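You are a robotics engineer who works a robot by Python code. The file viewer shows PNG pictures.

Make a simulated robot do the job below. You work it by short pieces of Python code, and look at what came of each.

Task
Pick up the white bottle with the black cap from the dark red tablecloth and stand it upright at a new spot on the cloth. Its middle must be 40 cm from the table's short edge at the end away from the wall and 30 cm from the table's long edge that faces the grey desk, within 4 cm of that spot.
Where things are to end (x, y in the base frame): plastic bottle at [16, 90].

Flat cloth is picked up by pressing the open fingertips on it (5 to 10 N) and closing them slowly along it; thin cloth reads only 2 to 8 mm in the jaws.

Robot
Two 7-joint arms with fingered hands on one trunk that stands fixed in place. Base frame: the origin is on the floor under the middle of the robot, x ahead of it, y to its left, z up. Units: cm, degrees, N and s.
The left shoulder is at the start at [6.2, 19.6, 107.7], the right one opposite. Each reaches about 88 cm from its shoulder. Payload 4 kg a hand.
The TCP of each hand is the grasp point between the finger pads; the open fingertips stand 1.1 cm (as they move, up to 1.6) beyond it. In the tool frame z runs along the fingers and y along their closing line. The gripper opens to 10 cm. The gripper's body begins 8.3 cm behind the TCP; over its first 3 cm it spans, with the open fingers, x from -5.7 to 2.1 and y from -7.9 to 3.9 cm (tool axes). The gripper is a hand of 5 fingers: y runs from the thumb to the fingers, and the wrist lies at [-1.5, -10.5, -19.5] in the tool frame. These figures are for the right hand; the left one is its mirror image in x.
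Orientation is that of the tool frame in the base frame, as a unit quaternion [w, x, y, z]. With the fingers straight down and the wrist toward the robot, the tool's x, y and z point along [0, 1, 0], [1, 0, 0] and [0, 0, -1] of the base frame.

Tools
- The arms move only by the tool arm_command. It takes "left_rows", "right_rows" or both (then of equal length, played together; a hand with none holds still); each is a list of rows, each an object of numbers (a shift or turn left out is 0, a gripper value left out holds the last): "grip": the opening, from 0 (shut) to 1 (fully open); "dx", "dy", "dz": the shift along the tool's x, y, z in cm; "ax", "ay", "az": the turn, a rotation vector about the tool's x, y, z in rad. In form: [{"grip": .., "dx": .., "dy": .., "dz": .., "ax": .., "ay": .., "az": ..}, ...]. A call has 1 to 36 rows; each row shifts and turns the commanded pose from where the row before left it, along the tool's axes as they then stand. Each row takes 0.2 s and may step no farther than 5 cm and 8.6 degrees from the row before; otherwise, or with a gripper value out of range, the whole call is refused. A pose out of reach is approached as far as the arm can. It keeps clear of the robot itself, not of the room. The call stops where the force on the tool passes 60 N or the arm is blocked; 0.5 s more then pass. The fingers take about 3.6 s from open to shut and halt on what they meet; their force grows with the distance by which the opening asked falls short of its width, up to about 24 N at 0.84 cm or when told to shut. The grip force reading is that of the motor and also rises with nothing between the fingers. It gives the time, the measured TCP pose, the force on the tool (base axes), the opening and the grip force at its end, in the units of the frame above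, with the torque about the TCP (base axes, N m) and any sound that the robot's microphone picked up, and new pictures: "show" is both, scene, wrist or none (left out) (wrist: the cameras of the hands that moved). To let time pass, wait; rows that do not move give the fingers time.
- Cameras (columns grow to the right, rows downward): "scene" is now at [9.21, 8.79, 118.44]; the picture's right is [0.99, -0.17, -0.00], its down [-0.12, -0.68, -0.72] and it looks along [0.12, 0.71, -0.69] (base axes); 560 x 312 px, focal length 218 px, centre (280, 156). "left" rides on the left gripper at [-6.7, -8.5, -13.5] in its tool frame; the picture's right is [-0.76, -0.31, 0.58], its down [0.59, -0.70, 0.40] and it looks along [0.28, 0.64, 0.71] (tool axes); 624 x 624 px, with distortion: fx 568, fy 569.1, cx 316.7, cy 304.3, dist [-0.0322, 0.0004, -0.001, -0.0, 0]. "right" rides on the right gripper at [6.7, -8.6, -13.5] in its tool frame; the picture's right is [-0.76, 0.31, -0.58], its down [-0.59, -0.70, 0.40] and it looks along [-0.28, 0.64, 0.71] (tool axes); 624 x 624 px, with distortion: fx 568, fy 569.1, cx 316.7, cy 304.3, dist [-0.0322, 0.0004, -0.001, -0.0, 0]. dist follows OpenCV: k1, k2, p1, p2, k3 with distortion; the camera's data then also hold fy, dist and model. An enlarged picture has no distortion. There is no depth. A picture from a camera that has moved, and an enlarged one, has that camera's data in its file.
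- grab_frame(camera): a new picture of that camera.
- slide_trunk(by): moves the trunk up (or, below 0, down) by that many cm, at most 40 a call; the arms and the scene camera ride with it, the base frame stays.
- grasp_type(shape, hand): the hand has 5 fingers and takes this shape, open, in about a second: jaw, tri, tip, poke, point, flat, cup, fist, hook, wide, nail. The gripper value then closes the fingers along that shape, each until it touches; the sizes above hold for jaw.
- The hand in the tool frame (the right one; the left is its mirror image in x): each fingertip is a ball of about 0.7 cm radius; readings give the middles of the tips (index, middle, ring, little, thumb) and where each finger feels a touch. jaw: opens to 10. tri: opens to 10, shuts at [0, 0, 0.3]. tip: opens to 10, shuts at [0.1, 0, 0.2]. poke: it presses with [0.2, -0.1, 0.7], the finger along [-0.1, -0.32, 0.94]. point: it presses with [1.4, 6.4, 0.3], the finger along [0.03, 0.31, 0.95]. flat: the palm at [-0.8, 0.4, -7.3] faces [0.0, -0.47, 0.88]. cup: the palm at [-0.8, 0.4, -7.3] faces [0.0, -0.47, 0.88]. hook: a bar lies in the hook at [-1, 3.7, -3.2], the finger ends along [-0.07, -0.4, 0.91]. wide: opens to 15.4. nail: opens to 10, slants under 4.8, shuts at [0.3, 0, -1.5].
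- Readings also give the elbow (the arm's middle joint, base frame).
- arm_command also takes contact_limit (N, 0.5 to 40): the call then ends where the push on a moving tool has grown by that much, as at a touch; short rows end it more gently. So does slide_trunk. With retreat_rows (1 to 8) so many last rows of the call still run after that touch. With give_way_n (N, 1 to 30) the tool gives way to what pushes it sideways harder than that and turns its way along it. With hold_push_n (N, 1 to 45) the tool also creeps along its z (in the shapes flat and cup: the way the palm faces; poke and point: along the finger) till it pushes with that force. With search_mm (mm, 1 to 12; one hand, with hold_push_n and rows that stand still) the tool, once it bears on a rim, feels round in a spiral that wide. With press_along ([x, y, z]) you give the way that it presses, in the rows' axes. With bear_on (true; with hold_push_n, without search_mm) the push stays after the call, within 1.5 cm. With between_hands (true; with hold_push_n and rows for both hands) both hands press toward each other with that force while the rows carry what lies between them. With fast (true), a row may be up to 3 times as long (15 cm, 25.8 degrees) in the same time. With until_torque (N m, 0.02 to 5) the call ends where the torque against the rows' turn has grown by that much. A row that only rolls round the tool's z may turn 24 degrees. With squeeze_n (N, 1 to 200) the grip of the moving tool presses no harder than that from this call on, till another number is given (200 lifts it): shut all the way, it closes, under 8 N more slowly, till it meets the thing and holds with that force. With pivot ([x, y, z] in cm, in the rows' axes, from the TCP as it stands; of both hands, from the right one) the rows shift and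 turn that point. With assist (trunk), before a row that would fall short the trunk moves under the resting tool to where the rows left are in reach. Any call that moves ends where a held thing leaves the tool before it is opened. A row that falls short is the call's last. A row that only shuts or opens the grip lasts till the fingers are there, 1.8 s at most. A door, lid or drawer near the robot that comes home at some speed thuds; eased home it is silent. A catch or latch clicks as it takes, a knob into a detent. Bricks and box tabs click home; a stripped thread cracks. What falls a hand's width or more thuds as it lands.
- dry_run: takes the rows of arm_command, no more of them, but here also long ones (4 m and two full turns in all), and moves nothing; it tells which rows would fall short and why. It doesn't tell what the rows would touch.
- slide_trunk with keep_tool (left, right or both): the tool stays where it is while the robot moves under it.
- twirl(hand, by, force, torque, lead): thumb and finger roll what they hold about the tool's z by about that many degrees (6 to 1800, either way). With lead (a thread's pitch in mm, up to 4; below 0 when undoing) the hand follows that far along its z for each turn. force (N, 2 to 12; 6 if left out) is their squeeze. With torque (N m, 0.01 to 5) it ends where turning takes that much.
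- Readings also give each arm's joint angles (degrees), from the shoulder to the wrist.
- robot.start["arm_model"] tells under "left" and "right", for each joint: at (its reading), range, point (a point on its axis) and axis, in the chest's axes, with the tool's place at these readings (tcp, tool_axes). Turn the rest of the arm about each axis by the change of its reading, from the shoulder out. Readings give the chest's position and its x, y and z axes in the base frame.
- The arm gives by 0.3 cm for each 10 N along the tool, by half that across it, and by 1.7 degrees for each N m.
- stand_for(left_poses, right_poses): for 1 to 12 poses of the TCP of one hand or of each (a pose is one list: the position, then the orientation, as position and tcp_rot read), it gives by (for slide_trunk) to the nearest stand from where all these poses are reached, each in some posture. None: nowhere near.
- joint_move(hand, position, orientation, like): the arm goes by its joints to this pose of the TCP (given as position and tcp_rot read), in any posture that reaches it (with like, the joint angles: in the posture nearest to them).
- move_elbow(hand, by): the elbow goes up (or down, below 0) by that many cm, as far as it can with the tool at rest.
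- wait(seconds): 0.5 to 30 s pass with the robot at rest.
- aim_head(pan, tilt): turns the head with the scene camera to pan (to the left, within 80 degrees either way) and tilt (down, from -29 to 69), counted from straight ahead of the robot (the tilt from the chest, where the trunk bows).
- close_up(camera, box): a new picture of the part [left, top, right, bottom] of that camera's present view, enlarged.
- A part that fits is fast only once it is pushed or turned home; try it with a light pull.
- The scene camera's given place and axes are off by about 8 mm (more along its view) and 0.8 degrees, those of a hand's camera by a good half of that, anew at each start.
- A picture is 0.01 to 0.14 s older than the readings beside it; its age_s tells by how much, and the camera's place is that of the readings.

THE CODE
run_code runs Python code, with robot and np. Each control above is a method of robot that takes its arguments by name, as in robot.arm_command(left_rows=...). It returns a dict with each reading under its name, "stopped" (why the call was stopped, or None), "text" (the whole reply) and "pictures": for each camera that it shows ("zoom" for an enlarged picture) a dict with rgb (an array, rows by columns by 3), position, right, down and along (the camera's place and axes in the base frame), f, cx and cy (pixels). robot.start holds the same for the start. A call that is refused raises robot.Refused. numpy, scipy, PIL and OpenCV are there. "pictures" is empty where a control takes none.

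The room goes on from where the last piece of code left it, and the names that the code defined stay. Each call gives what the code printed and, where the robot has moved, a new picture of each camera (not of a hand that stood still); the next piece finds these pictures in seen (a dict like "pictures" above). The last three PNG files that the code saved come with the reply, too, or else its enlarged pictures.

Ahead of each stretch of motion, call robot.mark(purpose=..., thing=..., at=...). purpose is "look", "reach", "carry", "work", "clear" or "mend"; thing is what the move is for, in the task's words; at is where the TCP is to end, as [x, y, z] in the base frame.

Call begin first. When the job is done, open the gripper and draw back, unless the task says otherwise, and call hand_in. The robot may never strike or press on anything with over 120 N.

Request:
begin()

```text
The code runs in /workdir/runs/start0.
time: 0.0
left_position: [12.57, 73.01, 89.78]
left_tcp_rot: [0.0, 0.668, 0.744, 0.0]
left_ft_force: [0.6, 0.3, -0.4]
left_ft_torque: [0.01, 0.03, 0.0]
left_grip_width: 9.99
left_grasp_force: 0.0
left_shape: jaw
left_fingertips: [[-0.67, 5.53, 0.02], [1.07, 5.69, 0.32], [2.79, 5.9, -0.01], [4.36, 5.23, -2.12], [-0.06, -5.8, 0.24]]
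left_joint angles: [-30.6, 49.8, 97.3, 81.3, 75.2, -103.6, -47.0]
left_elbow: [-6.95, 47.68, 92.42]
right_position: [63.64, -19.66, 91.17]
right_tcp_rot: [-0.001, 0.707, 0.707, -0.001]
right_ft_force: [-0.6, 0.2, -0.3]
right_ft_torque: [-0.01, -0.01, 0.01]
right_grip_width: 10.0
right_grasp_force: 0.1
right_shape: jaw
right_fingertips: [[0.56, 5.48, 0.0], [-1.1, 5.66, 0.46], [-2.82, 5.69, -0.01], [-4.32, 5.31, -2.12], [0.03, -5.82, 0.35]]
right_joint angles: [58.0, 23.9, -21.0, 100.3, 27.4, -103.0, 23.9]
right_elbow: [32.39, -32.26, 89.51]
trunk travel left (down, up): [-27.7, 47.0]
chest position: [4.29, -0.08, 107.99]
chest axes: [[0.99, -0.0001, -0.1412], [0.0, 1.0, -0.0001], [0.1412, 0.0001, 0.99]]
head pan, tilt: [80.2, 43.7]
at 0 s; pictures: scene, right, left
```

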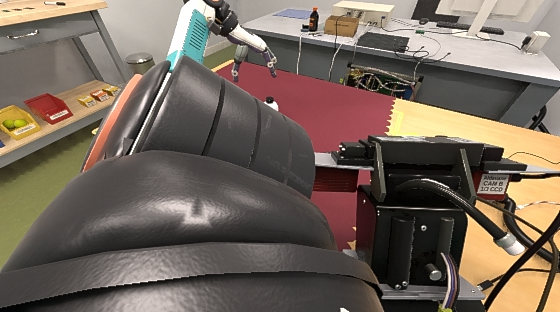

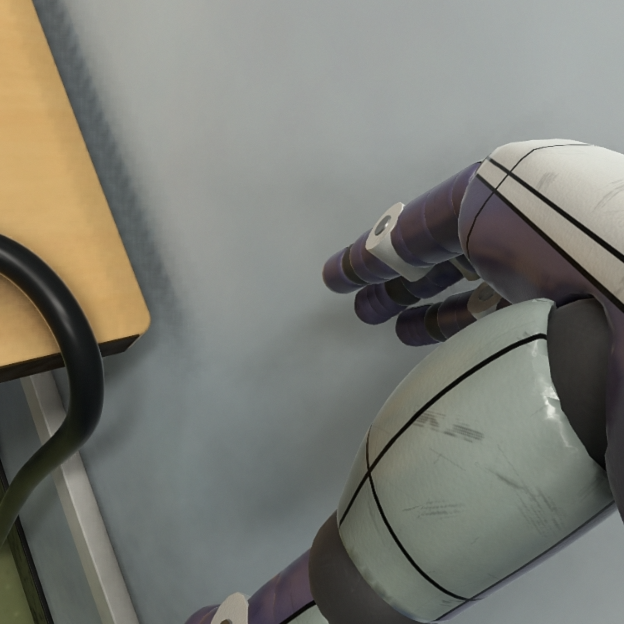

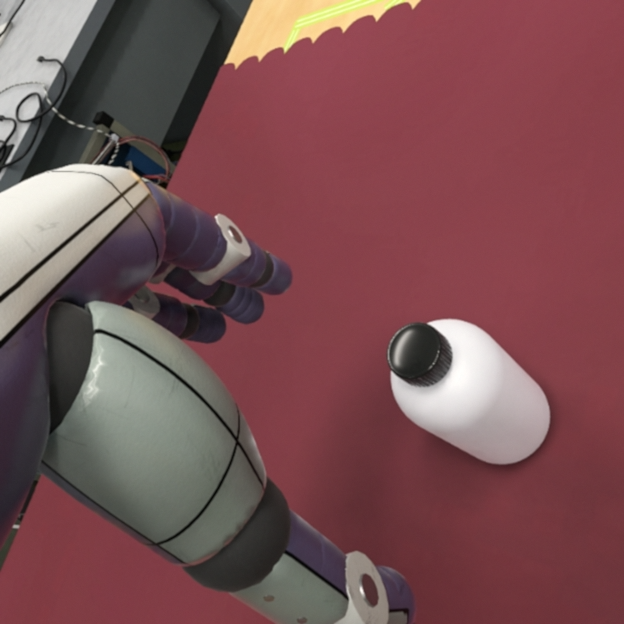

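```python
s=robot.start
print(s.keys())
for k,v in s['pictures'].items():
    print(k,{a:(b if a!='rgb' else b.shape) for a,b in v.items()})
print(s['arm_model']['left'])
r=robot.close_up(camera='scene',box=[200,20,420,143]); print(r['text'])
z1=r['pictures']['zoom']
r=robot.close_up(camera='scene',box=[240,80,310,119]); print(r['text'])
z2=r['pictures']['zoom']
print({a:(b if a!='rgb' else b.shape) for a,b in z2.items()})
```

```text
dict_keys(['stopped', 'text', 'time', 'left_position', 'left_tcp_rot', 'left_ft_force', 'left_ft_torque', 'left_grip_width', 'left_grasp_force', 'left_shape', 'left_fingertips', 'left_joint angles', 'left_elbow', 'right_position', 'right_tcp_rot', 'right_ft_force', 'right_ft_torque', 'right_grip_width', 'right_grasp_force', 'right_shape', 'right_fingertips', 'right_joint angles', 'right_elbow', 'trunk travel left (down, up)', 'chest position', 'chest axes', 'head pan, tilt', 'pictures', 'arm_model'])
scene {'position': array([  9.21,   8.79, 118.44]), 'right': array([ 9.854e-01, -1.700e-01, -3.000e-04]), 'down': array([-0.1177, -0.681 , -0.7228]), 'along': array([ 0.1227,  0.7123, -0.6911]), 'f': 218.5, 'cx': 280.0, 'cy': 156.0, 'age_s': 0.036, 'rgb': (312, 560, 3)}
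right {'position': array([ 55.23, -12.86, 104.45]), 'right': array([ 0.3064, -0.7579,  0.5759]), 'down': array([-0.7048, -0.5873, -0.3979]), 'along': array([ 0.6398, -0.284 , -0.7142]), 'f': 568.0, 'cx': 316.7, 'cy': 304.3, 'fy': 569.1, 'dist': array([-0.0322,  0.0004, -0.001 , -0.    ,  0.    ]), 'model': 'radial', 'age_s': 0.044, 'rgb': (624, 624, 3)}
left {'position': array([  4.63,  65.39, 103.08]), 'right': array([-0.2243, -0.7849, -0.5776]), 'down': array([-0.7631,  0.51  , -0.3967]), 'along': array([ 0.606 ,  0.3518, -0.7134]), 'f': 568.0, 'cx': 316.7, 'cy': 304.3, 'fy': 569.1, 'dist': array([-0.0322,  0.0004, -0.001 , -0.    ,  0.    ]), 'model': 'radial', 'age_s': 0.038, 'rgb': (624, 624, 3)}
{'at': [-30.64, 49.83, 97.31, 81.28, 75.22, -103.6, -46.98], 'range': [[-66.0, 170.0], [-23.0, 147.0], [-147.0, 147.0], [2.0, 144.0], [-164.0, 164.0], [-115.0, 115.0], [-172.0, 172.0]], 'point': [[1.96, 12.51, 0.03], [1.96, 19.6, 0.03], [-1.42, 27.47, -5.69], [-8.48, 47.78, -16.84], [-7.33, 57.37, -12.5], [-2.51, 73.48, 0.95], [1.37, 73.84, -2.93]], 'axis': [[0.0, -1.0, -0.0001], [0.8605, 0.0001, -0.5094], [0.3286, -0.7642, 0.555], [0.9031, 0.0822, -0.4215], [-0.2235, -0.7482, -0.6247], [0.585, -0.6156, 0.528], [-0.7052, -0.0646, 0.706]], 'slides': [False, False, False, False, False, False, False], 'tcp': [10.76, 73.12, -16.84], 'tool_axes': [[-0.1063, 0.9942, -0.0152], [0.9842, 0.1074, 0.1405], [0.1413, 0.0, -0.99]]}
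2.54 times; it has an f, cx and cy of its own
8.00 times; it has an f, cx and cy of its own
{'position': array([  9.21,   8.79, 118.44]), 'right': array([ 9.854e-01, -1.700e-01, -3.000e-04]), 'down': array([-0.1177, -0.681 , -0.7228]), 'along': array([ 0.1227,  0.7123, -0.6911]), 'f': 1748.3, 'cx': 320.0, 'cy': 608.0, 'age_s': 0.036, 'rgb': (312, 560, 3)}
at 0 s; pictures: 002_zoom.png, 003_zoom.png
```

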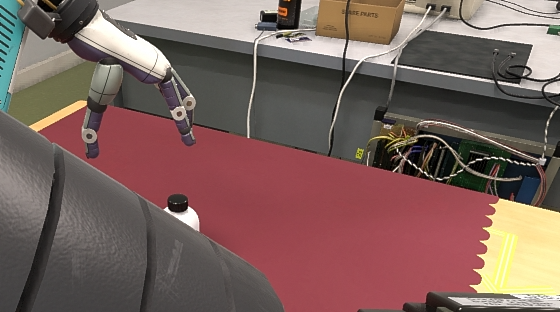

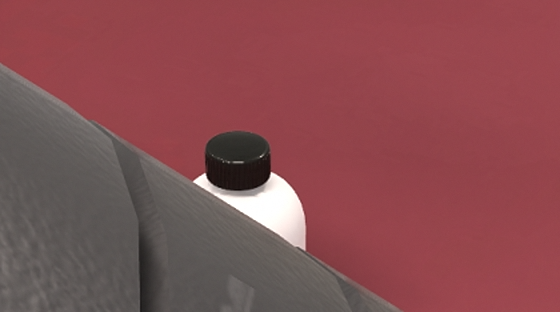

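```python
import cv2
from PIL import Image
def ray(p,u,v):
    fy=p.get('fy',p['f'])
    if 'dist' in p and p.get('dist') is not None:
        K=np.array([[p['f'],0,p['cx']],[0,fy,p['cy']],[0,0,1.]])
        x,y=cv2.undistortPoints(np.array([[[u,v]]],float),K,np.array(p['dist'],float))[0,0]
    else: x,y=(u-p['cx'])/p['f'],(v-p['cy'])/fy
    d=x*np.array(p['right'])+y*np.array(p['down'])+np.array(p['along'])
    return np.array(p['position'],float),d/np.linalg.norm(d)
def tri(rs):
    A=np.zeros((3,3));b=np.zeros(3)
    for o,d in rs:
        M=np.eye(3)-np.outer(d,d);A+=M;b+=M@o
    x=np.linalg.solve(A,b)
    return x,[np.linalg.norm(np.cross(x-o,d)) for o,d in rs]
def atz(p,u,v,z):
    o,d=ray(p,u,v);return o+d*(z-o[2])/d[2]
def proj(p,X):
    X=np.atleast_2d(X)-p['position'];fy=p.get('fy',p['f'])
    c=np.stack([X@p['right'],X@p['down'],X@p['along']],1)
    K=np.array([[p['f'],0,p['cx']],[0,fy,p['cy']],[0,0,1.]])
    d=np.array(p['dist'],float) if p.get('dist') is not None else np.zeros(5)
    return cv2.projectPoints(c,np.zeros(3),np.zeros(3),K,d)[0][:,0]
r=robot.close_up(camera='left',box=[360,280,580,500]); z3=r['pictures']['zoom']
print({a:(b if a!='rgb' else b.shape) for a,b in z3.items()})
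L0=s['pictures']['left'];S0=s['pictures']['scene']
print(tri([ray(z2,237.5,147),ray(L0,415,351)]))
```

```text
{'position': array([  4.63,  65.39, 103.08]), 'right': array([-0.2243, -0.7849, -0.5776]), 'down': array([-0.7631,  0.51  , -0.3967]), 'along': array([ 0.606 ,  0.3518, -0.7134]), 'f': 1588.8, 'cx': -121.2, 'cy': 69.2, 'age_s': 0.038, 'rgb': (624, 624, 3)}
(array([16.52780685, 71.43015656, 83.47775446]), [np.float64(0.1865734304058292), np.float64(0.18657343040582133)])
at 0 s; pictures: 004_zoom.png
```

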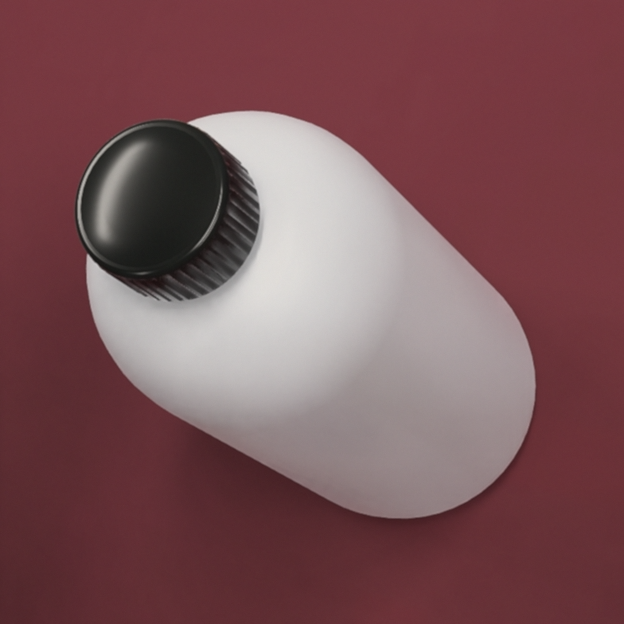

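```python
from scipy.optimize import least_squares
cap,_=tri([ray(z2,237.5,147),ray(z3,152,198)]);print(cap,_)
base=[(509,306),(527,340),(536,385),(529,425),(510,462),(480,493),(440,513),(400,519),(360,512)]
side=[(400,185),(450,239),(490,283),(200,430),(250,456),(310,488)]
def res(q):
    x,y,z,r=q;out=[]
    for u,v in base:
        P=atz(z3,u,v,z);out.append(np.hypot(P[0]-x,P[1]-y)-r)
    for u,v in side:
        o,d=ray(z3,u,v);n=np.array([-d[1],d[0]]);n/=np.linalg.norm(n)
        out.append(abs(n@(np.array([x,y])-o[:2]))-r)
    out+= [(x-cap[0])*3,(y-cap[1])*3]
    return out
f=least_squares(res,[16.5,71.4,72,2.5]);print(f.x,np.round(f.fun,2))
bx,by,tz,br=f.x
im=z3['rgb'].copy()
t=np.linspace(0,2*np.pi,60)
for z,r in [(tz,br),(cap[2],1.25),(cap[2]-1.5,1.3),(cap[2]-3,br),(cap[2]-4,br)]:
    pp=proj(z3,np.stack([bx+r*np.cos(t),by+r*np.sin(t),z+0*t],1))
    cv2.polylines(im,[pp.round().astype(np.int32)],True,(0,255,0),1)
Image.fromarray(im).save('fit.png')
for nm,(u,v) in dict(corner=(84,100),edge1=(250,138),edge2=(497,198),edge3=(559,214),short=(32,125),cloth=(88,106)).items():
    print(nm,atz(z1,u,v,tz))
for u,v in [(224,65),(168,190),(252,0),(40,478),(0,570)]: print(atz(L0,u,v,tz))
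r=robot.close_up(camera='scene',box=[200,45,270,84]); z4=r['pictures']['zoom'];Image.fromarray(z4['rgb']).save('z4.png')
```

```text
[16.54503031 71.44047363 83.48492509] [np.float64(0.16654173724742374), np.float64(0.16654173724742355)]
[16.53285096 71.46398727 72.74028361  2.63843089] [-0.07 -0.06 -0.02 -0.01  0.    0.03  0.03  0.03  0.01  0.05  0.01 -0.05
  0.03  0.02  0.01 -0.04  0.07]
corner [  4.48362245 137.94355341  72.74028361]
edge1 [ 36.18371263 112.13272767  72.74028361]
edge2 [70.95455916 82.24736721 72.74028361]
edge3 [77.85496064 75.90238403 72.74028361]
short [ -6.18928723 125.86439516  72.74028361]
cloth [  5.28422009 134.24360214  72.74028361]
[69.58919221 83.22496013 72.74028361]
[56.17269761 94.05468618 72.74028361]
[77.69076331 77.09087303 72.74028361]
[ 31.07830725 114.70571301  72.74028361]
[ 24.18010466 120.37305886  72.74028361]
at 0 s; pictures: fit.png, z4.png
```

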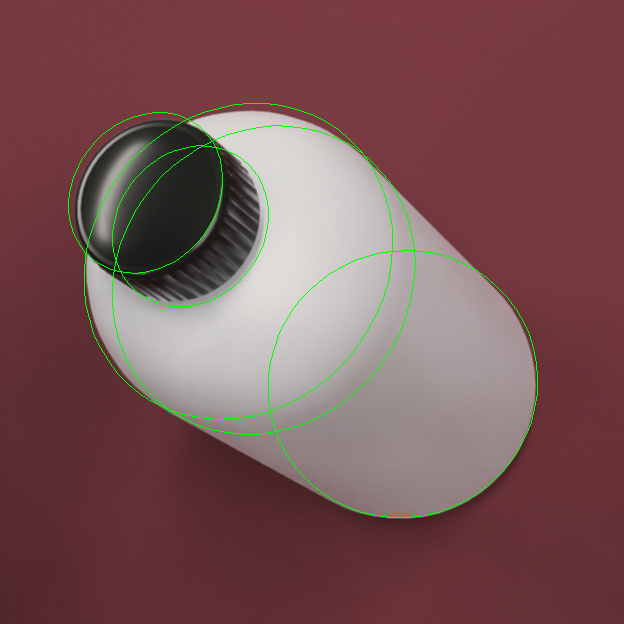

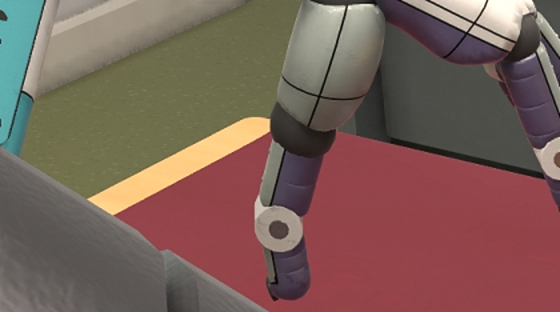

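```python
from scipy.spatial.transform import Rotation as R, Slerp
r=robot.close_up(camera='scene',box=[260,110,440,210]); z5=r['pictures']['zoom']
r=robot.close_up(camera='scene',box=[220,120,560,310]); z6=r['pictures']['zoom']
def Rq(q): return R.from_quat([q[1],q[2],q[3],q[0]])
def qR(r): q=r.as_quat();return [q[3],q[0],q[1],q[2]]
def down(yaw,tilt=0):
    M=np.array([[0,1,0],[1,0,0],[0,0,-1.]]).T
    return R.from_euler('z',yaw,degrees=True)*R.from_matrix(M)*R.from_euler('x',tilt,degrees=True)
def rows_for(p0,R0,poses,grips=None):
    out=[];p=np.array(p0,float);Rc=R0
    for i,(pn,Rn) in enumerate(poses):
        d=Rc.inv().apply(np.array(pn)-p);a=(Rc.inv()*Rn).as_rotvec()
        row=dict(zip(['dx','dy','dz','ax','ay','az'],map(float,[*d,*a])))
        if grips is not None: row['grip']=float(grips[i])
        out.append(row);p=np.array(pn,float);Rc=Rn
    return out
p0=s['left_position'];R0=Rq(s['left_tcp_rot'])
for y1,y2 in [(6,6),(6,30),(30,30),(45,45),(30,60),(60,60),(80,80)]:
    rows=rows_for(p0,R0,[([bx,by,86],down(y1)),([bx,by,78],down(y1)),([bx,by,82],down(y1)),([16,90,82],down(y2)),([16,90,78],down(y2))])
    print(y1,y2,robot.dry_run(left_rows=rows)['text'])
```

```text
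6 6 left hand would fall short: row 4, 5 (row 4: the arm is stretched; short by 4.7 cm and 0.0 degrees; no clear posture reaches the last pose from here; with assist the robot looks for a place from which the rows are in reach)
left fingertips at the last pose, as now bent (base frame): [[21.5, 90.0, 78.0], [21.5, 91.7, 77.6], [21.4, 93.4, 78.0], [20.8, 94.9, 80.1], [10.2, 89.4, 77.7]]
6 30 left hand would fall short: row 4, 5 (row 4: the arm is stretched; short by 0.5 cm and 1.0 degrees; no clear posture reaches the last pose from here; it does with the tool turned by [26.0, 15.0, 0.0] degrees about the base axes; with assist the robot looks for a place from which the rows are in reach)
left fingertips at the last pose, as now bent (base frame): [[21.0, 92.3, 78.0], [20.3, 93.8, 77.6], [19.6, 95.4, 78.0], [18.4, 96.4, 80.1], [10.9, 87.1, 77.7]]
30 30 left hand would fall short: row 4, 5 (row 4: the arm is stretched; short by 0.4 cm and 0.0 degrees; no clear posture reaches the last pose from here; it does with the tool turned by [26.0, 15.0, 0.0] degrees about the base axes; with assist the robot looks for a place from which the rows are in reach)
left fingertips at the last pose, as now bent (base frame): [[21.0, 92.3, 78.0], [20.3, 93.8, 77.6], [19.6, 95.4, 78.0], [18.4, 96.4, 80.1], [10.9, 87.1, 77.7]]
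45 45 every row is in reach
left fingertips at the last pose, as now bent (base frame): [[20.3, 93.5, 78.0], [19.2, 94.8, 77.6], [18.1, 96.1, 78.0], [16.7, 96.8, 80.1], [11.9, 85.9, 77.7]]
30 60 every row is in reach
left fingertips at the last pose, as now bent (base frame): [[19.2, 94.5, 78.0], [17.9, 95.5, 77.6], [16.4, 96.5, 78.0], [14.9, 96.8, 80.1], [13.1, 85.0, 77.7]]
60 60 every row is in reach
left fingertips at the last pose, as now bent (base frame): [[19.2, 94.5, 78.0], [17.9, 95.5, 77.6], [16.4, 96.5, 78.0], [14.9, 96.8, 80.1], [13.1, 85.0, 77.7]]
80 80 every row is in reach
left fingertips at the last pose, as now bent (base frame): [[17.5, 95.3, 78.0], [15.9, 95.8, 77.6], [14.2, 96.2, 78.0], [12.6, 96.0, 80.1], [15.0, 84.3, 77.7]]
at 0 s; pictures: scene, 006_zoom.png, 007_zoom.png
```

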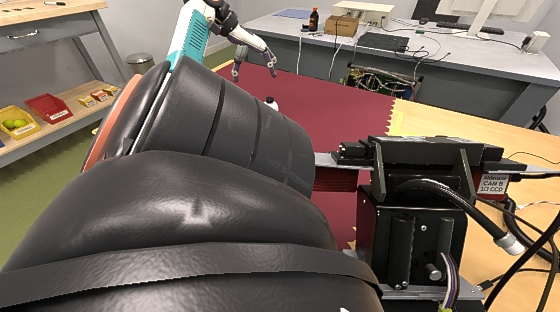

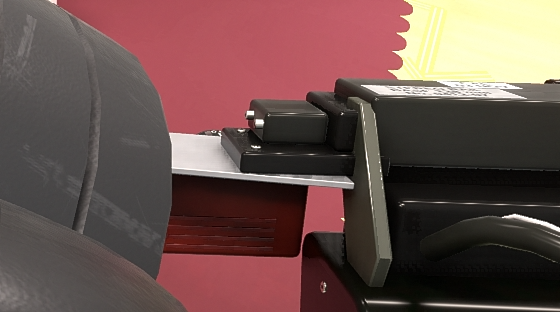

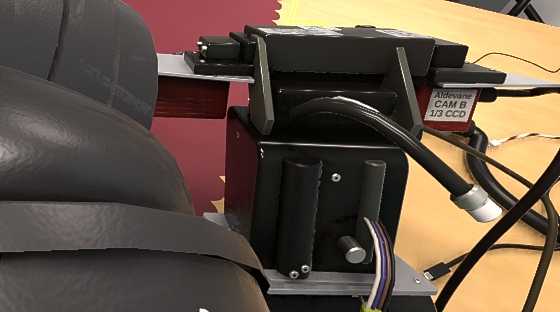

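```python
robot.mark(purpose='look',thing='white bottle and the camera rig beside the arm',at=list(p0))
r=robot.aim_head(pan=50,tilt=43.7);print(r['text'])
S1=r['pictures']['scene'];print({a:(b if a!='rgb' else b.shape) for a,b in S1.items()})
z7=robot.close_up(camera='scene',box=[100,100,380,256])['pictures']['zoom']
print(proj(S1,[bx,by,78]),proj(S1,[16,90,73]))
```

```text
time: 1.4
left_position: [12.63, 73.02, 89.7]
left_tcp_rot: [0.0, 0.668, 0.744, 0.0]
left_ft_force: [0.2, 0.1, 0.5]
left_ft_torque: [0.0, -0.01, 0.02]
left_grip_width: 9.99
left_grasp_force: 0.1
left_shape: jaw
left_fingertips: [[-0.67, 5.53, 0.02], [1.07, 5.69, 0.32], [2.79, 5.9, -0.01], [4.36, 5.23, -2.12], [-0.06, -5.8, 0.24]]
left_joint angles: [-30.6, 49.7, 97.3, 81.6, 75.2, -103.6, -46.8]
left_elbow: [-6.68, 47.5, 92.68]
right_position: [63.59, -19.76, 91.05]
right_tcp_rot: [-0.001, 0.707, 0.707, -0.001]
right_ft_force: [0.3, -0.4, -0.1]
right_ft_torque: [0.01, 0.01, 0.01]
right_grip_width: 10.0
right_grasp_force: 0.1
right_shape: jaw
right_fingertips: [[0.56, 5.48, 0.0], [-1.1, 5.66, 0.46], [-2.82, 5.69, -0.01], [-4.32, 5.31, -2.12], [0.03, -5.82, 0.35]]
right_joint angles: [58.0, 24.0, -20.9, 100.3, 27.5, -103.0, 23.9]
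right_elbow: [32.31, -32.78, 89.47]
trunk travel left (down, up): [-27.7, 47.0]
chest position: [4.29, -0.08, 107.99]
chest axes: [[0.99, -0.0001, -0.1412], [0.0, 1.0, -0.0001], [0.1412, 0.0001, 0.99]]
head pan, tilt: [50.0, 43.7]
{'position': array([ 13.46,   6.81, 118.44]), 'right': array([ 7.658e-01, -6.431e-01, -2.000e-04]), 'down': array([-0.4446, -0.5292, -0.7226]), 'along': array([ 0.4647,  0.5534, -0.6912]), 'f': 218.5, 'cx': 280.0, 'cy': 156.0, 'age_s': 0.047, 'rgb': (312, 560, 3)}
[[148.49108825 134.6758795 ]] [[136.75643927 121.76709913]]
at 1 s; pictures: scene, 017_zoom.png
```

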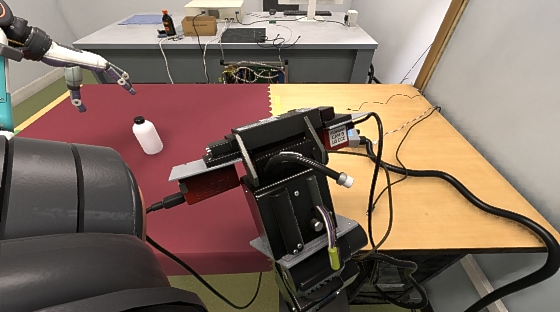

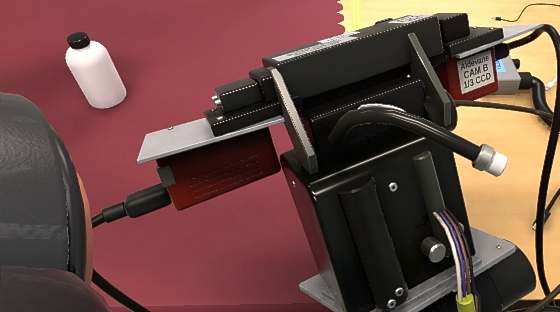

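```python
for nm,a,b in [('side screw',ray(z5,323,287),ray(z7,293,184)),('front screw',ray(z6,336,177),ray(z7,393,187)),('red corner',ray(z5,300,256),ray(z7,279,172)),('bolt',ray(z5,249,114),ray(z7,213,95)),('plate screw',ray(z6,417,280),ray(z7,498,246))]:
    print(nm,tri([a,b]))
z8=robot.close_up(camera='scene',box=[110,108,200,158])['pictures']['zoom']
z9=robot.close_up(camera='scene',box=[130,140,270,218])['pictures']['zoom']
for zz in (104,102,100):
    print(zz,[np.round(atz(z7,u,v,zz),1) for u,v in [(137,160),(145,133),(175,208),(95,220)]])
for u,v in [(70,84),(270,84),(415,85),(15,133),(559,246),(400,250)]: print(atz(S1,u,v,tz))
```

```text
side screw (array([19.90437534, 20.09208668, 99.44110581]), [np.float64(0.03268551286876716), np.float64(0.0326855128687603)])
front screw (array([ 23.39771764,  16.0613571 , 100.36124594]), [np.float64(0.0660192810730274), np.float64(0.06601928107303871)])
red corner (array([19.98052361, 21.75662826, 98.86132094]), [np.float64(0.07121746119879856), np.float64(0.0712174611988031)])
bolt (array([ 18.73252862,  25.40436798, 102.75897516]), [np.float64(0.06453678904409624), np.float64(0.0645367890441045)])
plate screw (array([28.09645264, 11.68139992, 95.0662837 ]), [np.float64(0.05851377833806845), np.float64(0.058513778338071365)])
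104 [array([ 13.9,  22.2, 104. ]), array([ 14.8,  23.6, 104. ]), array([ 14.2,  18.9, 104. ]), array([ 11.6,  20.3, 104. ])]
102 [array([ 14. ,  24.4, 102. ]), array([ 15. ,  25.9, 102. ]), array([ 14.3,  20.5, 102. ]), array([ 11.4,  22.2, 102. ])]
100 [array([ 14.1,  26.5, 100. ]), array([ 15.2,  28.3, 100. ]), array([ 14.4,  22.2, 100. ]), array([ 11.1,  24. , 100. ])]
[  0.86653195 142.61483647  72.74028361]
[71.5737412  83.18606301 72.74028361]
[121.80497847  39.64639727  72.74028361]
[-17.55228815 110.04715949  72.74028361]
[ 71.64931648 -15.63311831  72.74028361]
[45.10704254  5.55804303 72.74028361]
at 1 s; pictures: 019_zoom.png, 020_zoom.png
```

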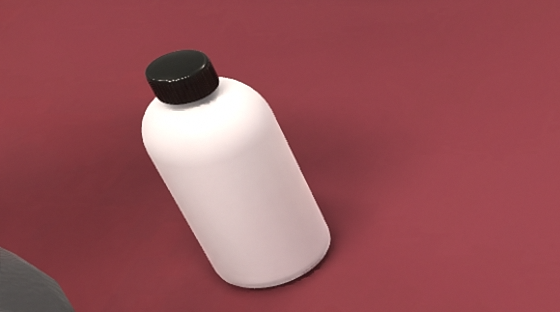

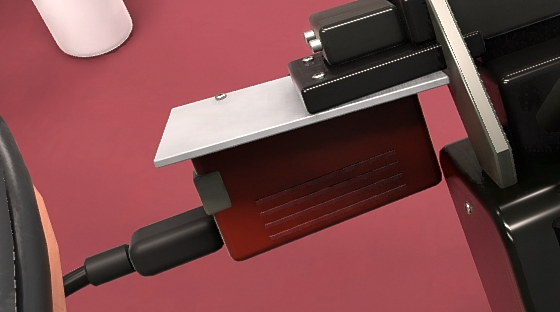

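```python
st=r
print(tri([ray(z2,237.5,147),ray(z3,152,198),ray(z8,176,66)]))
def tips(st): return np.array(st['left_position'])+Rq(st['left_tcp_rot']).apply(np.array(st['left_fingertips']))
Lp=robot.grab_frame(camera='left')['pictures']['left']
za=robot.close_up(camera='scene',box=[40,70,200,160])['pictures']['zoom']
def overlay(p,st,name,b=None):
    im=p['rgb'].copy()
    for T in tips(st):
        u,v=proj(p,T)[0];d=(T-p['position'])@p['along']
        cv2.circle(im,(int(round(u)),int(round(v))),int(0.7*p['f']/d),(0,255,0),1)
    if b is not None:
        for z,rr in [(0,br),(10.75,1.25),(7.2,br)]:
            pp=proj(p,np.stack([b[0]+rr*np.cos(t),b[1]+rr*np.sin(t),b[2]+z+0*t],1))
            cv2.polylines(im,[pp.round().astype(np.int32)],True,(0,255,255),1)
    Image.fromarray(im).save(name)
overlay(Lp,st,'a.png',[bx,by,tz]);overlay(za,st,'b.png',[bx,by,tz])
am=s['arm_model']['left'];C=np.array(s['chest position']);CA=np.array(s['chest axes']).T
def fk(q):
    Rm=np.eye(3);tt=np.zeros(3);pts=[]
    for i in range(7):
        P=np.array(am['point'][i]);pts.append(C+CA@(Rm@P+tt))
        Ri=R.from_rotvec(np.array(am['axis'][i])*np.radians(q[i]-am['at'][i])).as_matrix()
        tt=tt+Rm@(P-Ri@P);Rm=Rm@Ri
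    return C+CA@(Rm@np.array(am['tcp'])+tt),R.from_matrix(CA@Rm@np.array(am['tool_axes']).T),np.array(pts)
def ik(p,Rt,q0):
    def e(q):
        P,Rr,_=fk(q);return np.r_[P-p,(Rr*Rt.inv()).as_rotvec()*30,(q-q0)*0.003]
    lo,hi=np.array(am['range']).T
    return least_squares(e,q0,bounds=(lo,hi)).x
def segd(P,a,b):
    u=np.clip((P-a)@(b-a)/((b-a)@(b-a)),0,1);return np.linalg.norm(P-a-u*(b-a))
for y1,y2 in [(6,55),(30,58),(45,70)]:
    q=np.array(am['at'])
    for p,y in [(p0,6),([bx,by,86],y1),([bx,by,78],y1),([bx,by,82],y1),([16.2,81,82],(y1+y2)/2),([16,90,82],y2),([16,90,78],y2)]:
        q=ik(np.array(p),down(y),q);pts=fk(q)[2]
        ua=pts[1]+(pts[2]-pts[1])*3
        print(y1,y2,np.round(q),np.round(pts[3],1),round(segd(np.array([14,25,101.5]),pts[1],ua),1),round(segd(np.array([11,24,99.5]),pts[1],ua),1))
```

```text
(array([16.34603771, 71.32184027, 83.77124282]), [np.float64(0.3229368257451777), np.float64(0.13920697638572055), np.float64(0.25034221520697736)])
6 55 [ -31.   50.   97.   81.   75. -104.  -47.] [-6.5 47.7 92.5] 10.6 8.9
6 55 [-27.  47.  88.  86.  74. -98. -44.] [-5.8 46.6 90.1] 10.4 8.6
6 55 [-24.  41.  81.  83.  71. -91. -50.] [-6.  44.2 87.1] 10.4 8.4
6 55 [-25.  44.  85.  85.  73. -95. -47.] [-6.  45.4 88.5] 10.4 8.5
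6 55 [-23.  52.  84.  69.  61. -82. -34.] [-3.3 48.3 91.4] 10.2 8.4
6 55 [-20.  64.  78.  46.  51. -68. -18.] [ 1.1 51.7 96.6] 9.8 8.5
6 55 [-16.  62.  73.  43.  52. -63. -21.] [ 1.6 51.3 95.3] 9.7 8.2
30 58 [ -31.   50.   97.   81.   75. -104.  -47.] [-6.5 47.7 92.5] 10.6 8.9
30 58 [-23.  42.  87.  98.  60. -94. -20.] [-6.1 44.6 87.5] 10.4 8.4
30 58 [-21.  35.  81.  95.  57. -86. -26.] [-6.3 41.6 84.4] 10.4 8.2
30 58 [-22.  38.  84.  97.  58. -90. -23.] [-6.2 43.  85.8] 10.4 8.3
30 58 [-20.  49.  83.  77.  51. -81. -19.] [-3.2 47.3 89.6] 10.1 8.1
30 58 [-16.  63.  78.  48.  46. -69. -15.] [ 1.5 51.5 95.8] 9.7 8.3
30 58 [-14.  61.  74.  45.  47. -64. -17.] [ 1.8 51.  94.5] 9.5 8.1
45 70 [ -31.   50.   97.   81.   75. -104.  -47.] [-6.5 47.7 92.5] 10.6 8.9
45 70 [-20.  39.  86. 104.  49. -95.  -6.] [-5.2 43.7 86. ] 10.3 8.1
45 70 [-18.  32.  80. 101.  46. -85. -11.] [-5.6 40.3 82.9] 10.3 8.0
45 70 [-19.  36.  83. 103.  47. -90.  -8.] [-5.5 41.9 84.3] 10.3 8.0
45 70 [-17.  47.  81.  82.  40. -82.  -4.] [-2.4 46.5 88.1] 9.9 7.9
45 70 [-13.  61.  76.  54.  35. -71.   0.] [ 1.9 51.  94.3] 9.5 8.0
45 70 [-11.  59.  72.  51.  35. -66.  -1.] [ 2.1 50.4 93. ] 9.4 7.8
at 1 s; pictures: a.png, b.png
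```

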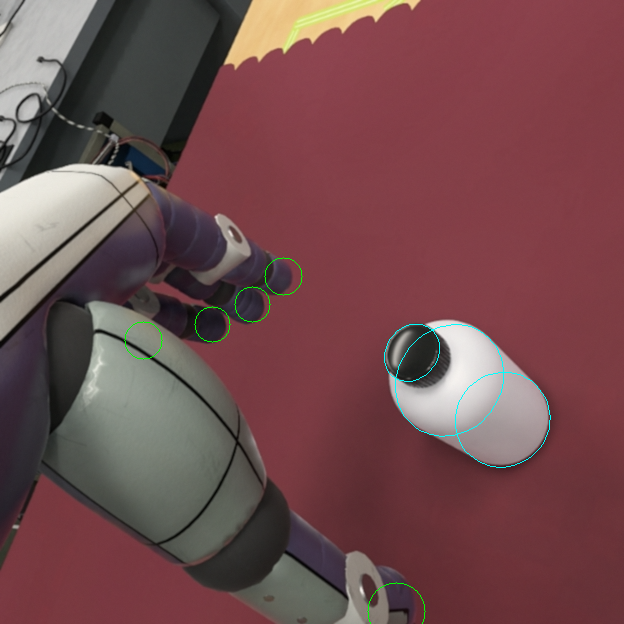

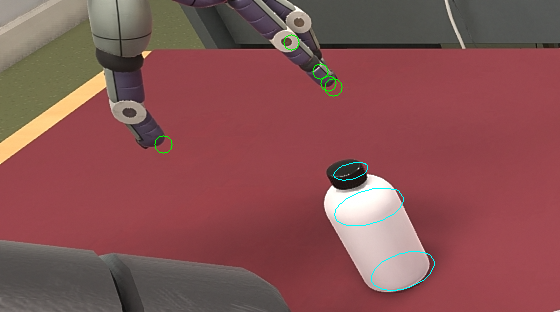

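```python
B=np.array([16.5,71.2])
robot.mark(purpose='reach',thing='white bottle with the black cap',at=[16.5,71.2,77.9])
st=robot.grasp_type(shape='tri',hand='left');print(st['left_fingertips'])
def sm(u): u=np.clip(u,0,1);return u*u*(3-2*u)
def brief(st):
    for k in ['stopped','time','left_position','left_tcp_rot','left_ft_force','left_ft_torque','left_grip_width','left_grasp_force','left_fingertips','left_joint angles','left_elbow','chest position']: print(k,st.get(k))
    print([l for l in st['text'].split('\n') if 'touch' in l or 'sound' in l or 'mean' in l])
pa=np.array(st['left_position']);Ra=Rq(st['left_tcp_rot']);Rg=down(30)
sl=Slerp([0,1],R.concatenate([Ra,Rg]));N=7;poses=[]
for i in range(1,N+1):
    u=sm(i/N);h=1-(1-u)**2
    poses.append((np.r_[pa[:2]+(B-pa[:2])*h,pa[2]+(84.5-pa[2])*u**2],sl(u)))
st=robot.arm_command(left_rows=rows_for(pa,Ra,poses),show='both');brief(st)
cmd=(poses[-1][0],Rg)
```

```text
[[-0.71, 5.48, 0.04], [0.95, 5.75, 0.39], [2.43, -1.61, -3.62], [3.45, -1.37, -4.02], [-0.06, -5.8, 0.24]]
stopped None
time 4.2
left_position [16.47, 71.34, 84.52]
left_tcp_rot [-0.001, 0.501, 0.866, -0.002]
left_ft_force [0.0, 0.0, 0.3]
left_ft_torque [0.01, -0.02, 0.0]
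left_grip_width 9.99
left_grasp_force 0.1
left_fingertips [[-0.71, 5.48, 0.04], [0.95, 5.75, 0.39], [2.35, -1.66, -4.02], [3.34, -1.63, -4.79], [-0.06, -5.8, 0.24]]
left_joint angles [-29.4, 40.4, 86.0, 97.9, 63.7, -88.7, -18.7]
left_elbow [-8.32, 44.17, 88.21]
chest position [4.27, -0.02, 107.9]
[]
at 4 s; pictures: scene, left
```

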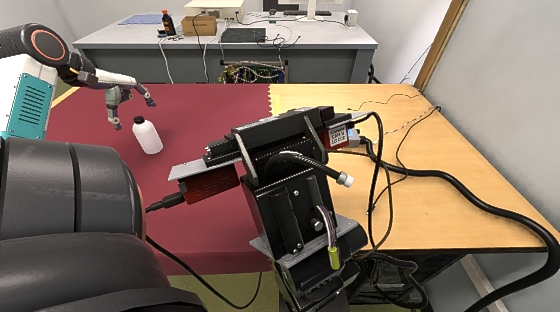

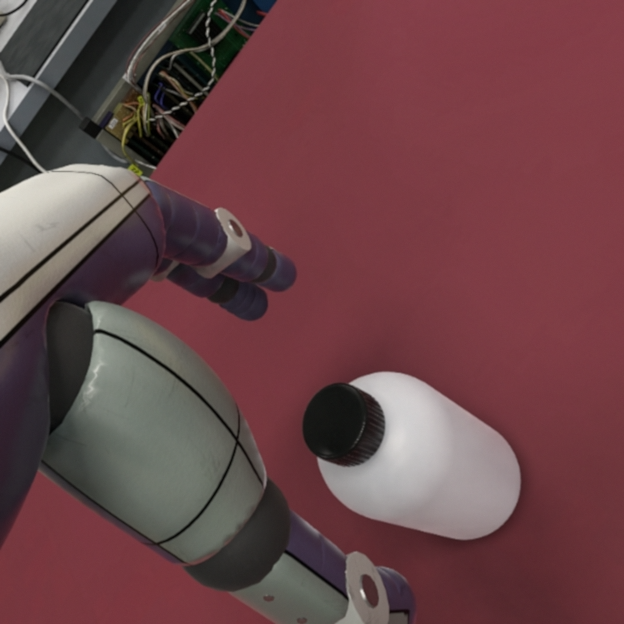

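```python
zb=robot.close_up(camera='scene',box=[75,75,205,160])['pictures']['zoom']
zc=robot.close_up(camera='scene',box=[95,82,175,132])['pictures']['zoom']
zd=robot.close_up(camera='left',box=[200,230,540,570])['pictures']['zoom']
overlay(zc,st,'a.png');overlay(zd,st,'b.png');Image.fromarray(zb['rgb']).save('c.png')
L1=st['pictures']['left']
print(tri([ray(z3,152,198),ray(L1,333,421)]))
```

```text
(array([16.33955321, 71.37833378, 83.58972584]), [np.float64(0.047460783574833895), np.float64(0.04746078357485281)])
at 4 s; pictures: a.png, b.png, c.png
```

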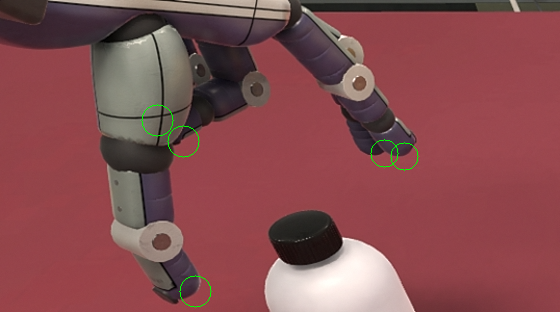

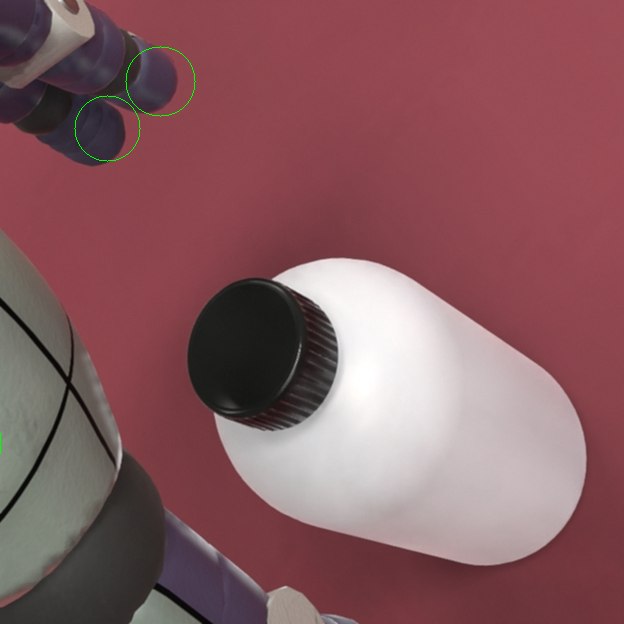

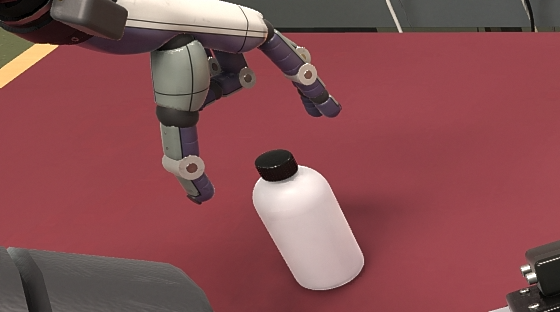

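```python
pT=np.array(st['left_position']);RT=Rq(st['left_tcp_rot'])
def ontoolx(p,u,v,x):
    o,d=ray(p,u,v);o=RT.inv().apply(o-pT);d=RT.inv().apply(d);return o+d*(x-o[0])/d[0]
off=np.array([9,8])
for nm,uv,x in [('ring pip disc',(255,90),1.6),('ring dip',(203,105),2.4),('ring tip',(176,130),2.35),('idx pip',(358,83),-1.6),('idx tip',(398,140),-.7),('thumb tip',(183,286),0)]:
    print(nm,np.round(ontoolx(zc,*(np.array(uv)+off),x),2))
# profile from scene silhouette
img=z8['rgb'].astype(int);mask=(img[...,1]>120)|(img[...,0]<70)
c3=tri([ray(z3,152,198),ray(z8,176,66)])[0]
o,d=ray(z8,176,66);c3=o+d*((c3-o)@d);print(c3)
for dz in np.arange(0.25,12,0.25):
    best=0
    for rr in np.arange(0.5,3.2,0.02):
        pp=proj(z8,np.stack([c3[0]+rr*np.cos(t),c3[1]+rr*np.sin(t),c3[2]-dz+0*t],1)).round().astype(int)
        if (pp[:,1]<312).all() and mask[pp[:,1],pp[:,0]].mean()>0.85: best=rr
    print(dz,round(best,2),end=' | ')
```

```text
ring pip disc [ 1.6   2.   -4.29]
ring dip [ 2.4   0.08 -4.42]
ring tip [ 2.35 -1.52 -4.1 ]
idx pip [-1.6   4.43 -3.99]
idx tip [-0.7  5.8 -0.2]
thumb tip [ 0.   -5.92  0.32]
[16.15126336 71.26124365 83.98993177]
0.25 1.3 | 0.5 1.3 | 0.75 1.28 | 1.0 1.28 | 1.25 1.12 | 1.5 1.62 | 1.75 1.88 | 2.0 2.1 | 2.25 2.34 | 2.5 2.48 | 2.75 2.58 | 3.0 2.66 | 3.25 2.74 | 3.5 2.68 | 3.75 2.76 | 4.0 2.76 | 4.25 2.74 | 4.5 2.74 | 4.75 2.76 | 5.0 2.76 | 5.25 2.74 | 5.5 2.74 | 5.75 2.74 | 6.0 2.74 | 6.25 2.74 | 6.5 2.76 | 6.75 2.74 | 7.0 2.76 | 7.25 2.76 | 7.5 2.74 | 7.75 2.74 | 8.0 2.76 | 8.25 2.74 | 8.5 2.76 | 8.75 2.76 | 9.0 2.76 | 9.25 2.74 | 9.5 2.74 | 9.75 2.74 | 10.0 2.76 | 10.25 2.74 | 10.5 2.74 | 10.75 2.72 | 11.0 2.64 | 11.25 2.42 | 11.5 2.34 | 11.75 2.02 |
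at 4 s; pictures: none, as the robot has not moved
```

```python
c,e=tri([ray(zd,246+16,348-2),ray(zc,299+9,226+8)])
print(c,e,RT.inv().apply(c-pT))
print(RT.inv().apply(np.array([16.34,71.38,83.59])-pT))
```

```text
[16.34244043 70.9694623  83.67467996] [np.float64(0.016556258651628387), np.float64(0.016556258651622423)] [-0.25740448 -0.29151191  0.84669908]
[ 0.099731   -0.08860794  0.93037754]
at 4 s; pictures: none, as the robot has not moved
```

```python
G=np.array([16.35,71.15,79.0]);N=7
poses=[(cmd[0]+(G-cmd[0])*sm(i/N),Rg) for i in range(1,N+1)]
gr=np.linspace(1,0.72,N+1)[1:]
st=robot.arm_command(left_rows=rows_for(*cmd,poses,gr),contact_limit=4,show='wrist');brief(st)
Image.fromarray(st['pictures']['left']['rgb']).save('pre.png')
cmd=(G,Rg)
if not st['stopped']:
    st=robot.arm_command(left_rows=[{'grip':0.0}],squeeze_n=12,show='none');brief(st)
    ze=robot.close_up(camera='scene',box=[95,90,215,160])['pictures']['zoom'];Image.fromarray(ze['rgb']).save('e.png')
```

```text
stopped None
time 7.0
left_position [16.26, 71.1, 78.94]
left_tcp_rot [-0.001, 0.501, 0.866, -0.002]
left_ft_force [0.6, -0.1, 0.3]
left_ft_torque [0.01, -0.01, -0.03]
left_grip_width 7.27
left_grasp_force 0.0
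left_fingertips [[-0.98, 4.36, 0.3], [0.93, 4.36, 0.37], [2.4, -1.69, -4.09], [3.27, -1.57, -4.91], [-0.11, -4.42, 0.33]]
left_joint angles [-27.5, 35.8, 81.0, 96.5, 61.5, -82.8, -22.3]
left_elbow [-8.51, 42.15, 86.2]
chest position [4.27, -0.02, 107.9]
[]
stopped None
time 8.9
left_position [16.27, 71.1, 78.96]
left_tcp_rot [-0.001, 0.501, 0.866, -0.002]
left_ft_force [0.7, 0.3, 0.0]
left_ft_torque [-0.01, -0.03, 0.01]
left_grip_width 4.13
left_grasp_force 12.2
left_fingertips [[-0.93, 2.68, 0.41], [0.8, 2.66, 0.36], [2.38, -1.79, -4.63], [3.2, -1.76, -5.48], [0.07, -3.24, 0.4]]
left_joint angles [-27.5, 35.8, 81.0, 96.5, 61.5, -82.8, -22.3]
left_elbow [-8.64, 42.09, 86.27]
chest position [4.27, -0.02, 107.9]
['left_mean force: [0.0, 0.06, 0.04]', 'left_touch: [[-0.73, 2.17, 0.39], [0.86, 2.22, 0.39], -, -, [0.1, -2.8, 0.26]]', 'right_mean force: [-0.14, -0.1, -0.13]']
at 9 s; pictures: scene, left, pre.png, e.png
```

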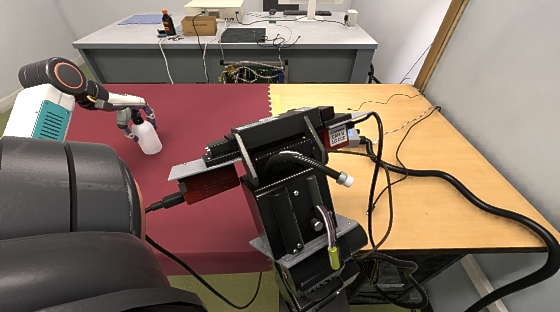

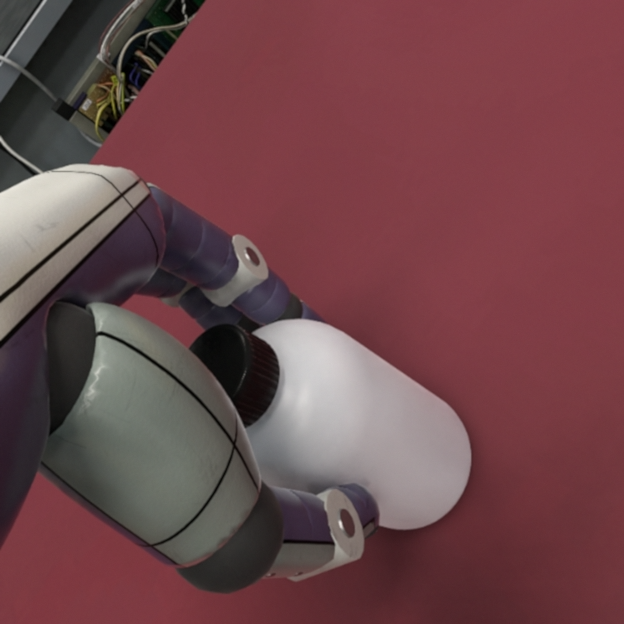

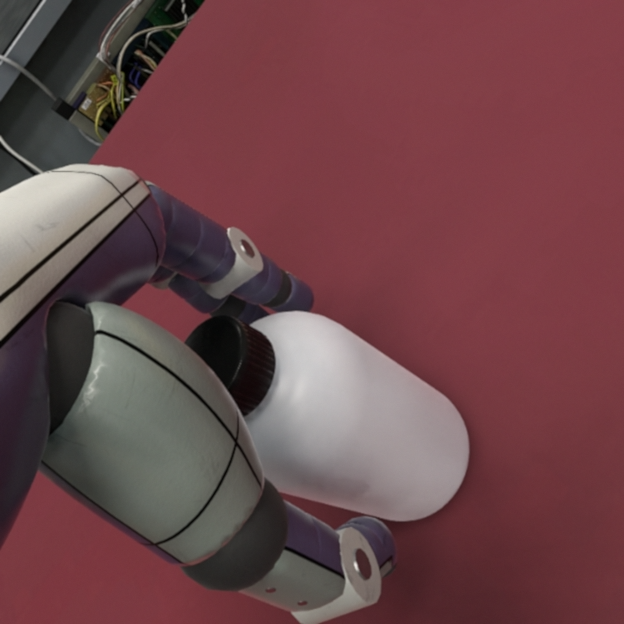

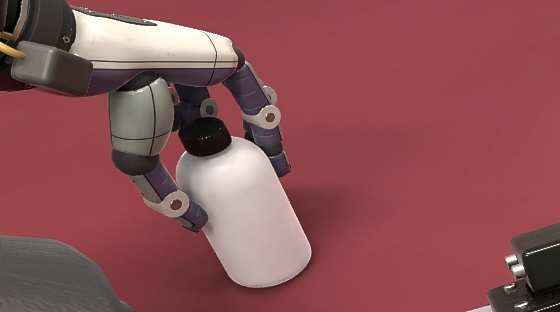

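```python
T=np.array([16.1,90.1,79.0]);Rp=down(58)
sl=Slerp([0,1],R.concatenate([Rg,Rp]));N=18;poses=[]
for i in range(1,N+1):
    u=i/N;h=sm((u-0.15)/0.75)
    z=79.0+5*sm(u/0.35)-3.8*sm((u-0.62)/0.38)
    poses.append((np.r_[G[:2]+(T[:2]-G[:2])*h,z],sl(h)))
rows=rows_for(*cmd,poses)
d=robot.dry_run(left_rows=rows)['text'];print(d)
if 'every row is in reach' in d:
    robot.mark(purpose='carry',thing='white bottle with the black cap',at=T.tolist())
    st=robot.arm_command(left_rows=rows,show='none');brief(st)
    cmd=(poses[-1][0],Rp)
    ze=robot.close_up(camera='scene',box=[85,80,205,150])['pictures']['zoom']
```

```text
every row is in reach
left fingertips at the last pose, as now bent (base frame): [[18.2, 92.0, 79.9], [16.7, 92.9, 79.9], [13.1, 89.8, 84.9], [12.4, 90.3, 85.8], [14.2, 87.3, 80.0]]
stopped None
time 13.0
left_position [16.0, 90.02, 80.29]
left_tcp_rot [-0.001, 0.277, 0.961, -0.001]
left_ft_force [-0.2, 1.0, -0.2]
left_ft_torque [0.02, 0.02, -0.04]
left_grip_width 4.31
left_grasp_force 11.6
left_fingertips [[-0.93, 2.68, 0.41], [0.92, 2.76, 0.43], [2.29, -2.03, -5.49], [3.19, -1.77, -6.27], [0.07, -3.3, 0.33]]
left_joint angles [-19.7, 63.3, 75.0, 46.7, 50.7, -65.3, -14.4]
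left_elbow [0.99, 51.41, 95.84]
chest position [4.27, -0.01, 107.9]
['left_touch: [[-0.72, 2.17, 0.39], [0.92, 2.14, 0.45], -, -, [0.07, -2.82, 0.29]]']
at 13 s; pictures: scene, left, 035_zoom.png
```

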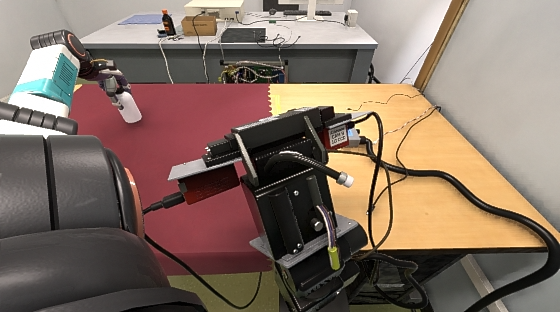

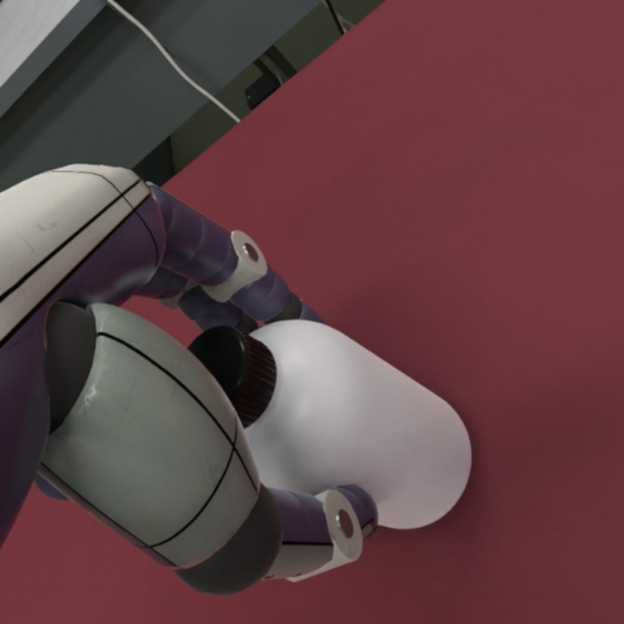

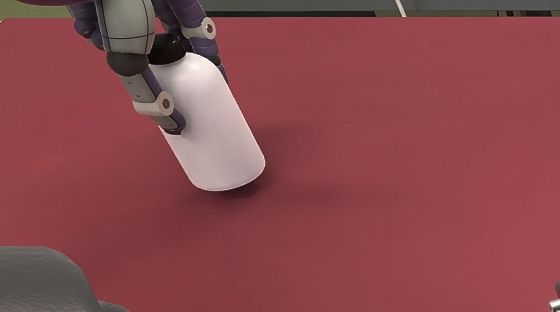

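```python
st=robot.arm_command(left_rows=[{'dz':d} for d in (0.35,0.35,0.25,0.2,0.12,0.1,0.08)],contact_limit=2.5,show='none');brief(st)
ze=robot.close_up(camera='scene',box=[85,80,185,136])['pictures']['zoom']
```

```text
stopped None
time 14.6
left_position [15.98, 90.2, 78.93]
left_tcp_rot [-0.001, 0.277, 0.961, -0.001]
left_ft_force [0.2, 1.0, 2.0]
left_ft_torque [0.0, 0.04, -0.01]
left_grip_width 4.26
left_grasp_force 12.0
left_fingertips [[-0.93, 2.68, 0.41], [0.92, 2.76, 0.43], [2.29, -2.03, -5.49], [3.19, -1.77, -6.27], [0.07, -3.3, 0.33]]
left_joint angles [-18.5, 62.7, 73.3, 45.5, 50.9, -63.6, -15.1]
left_elbow [0.88, 51.31, 95.84]
chest position [4.27, -0.03, 107.9]
['left_touch: [[-0.72, 2.17, 0.37], [0.95, 2.33, 0.34], -, -, [0.27, -2.8, 0.27]]']
at 15 s; pictures: scene, left, 038_zoom.png
```

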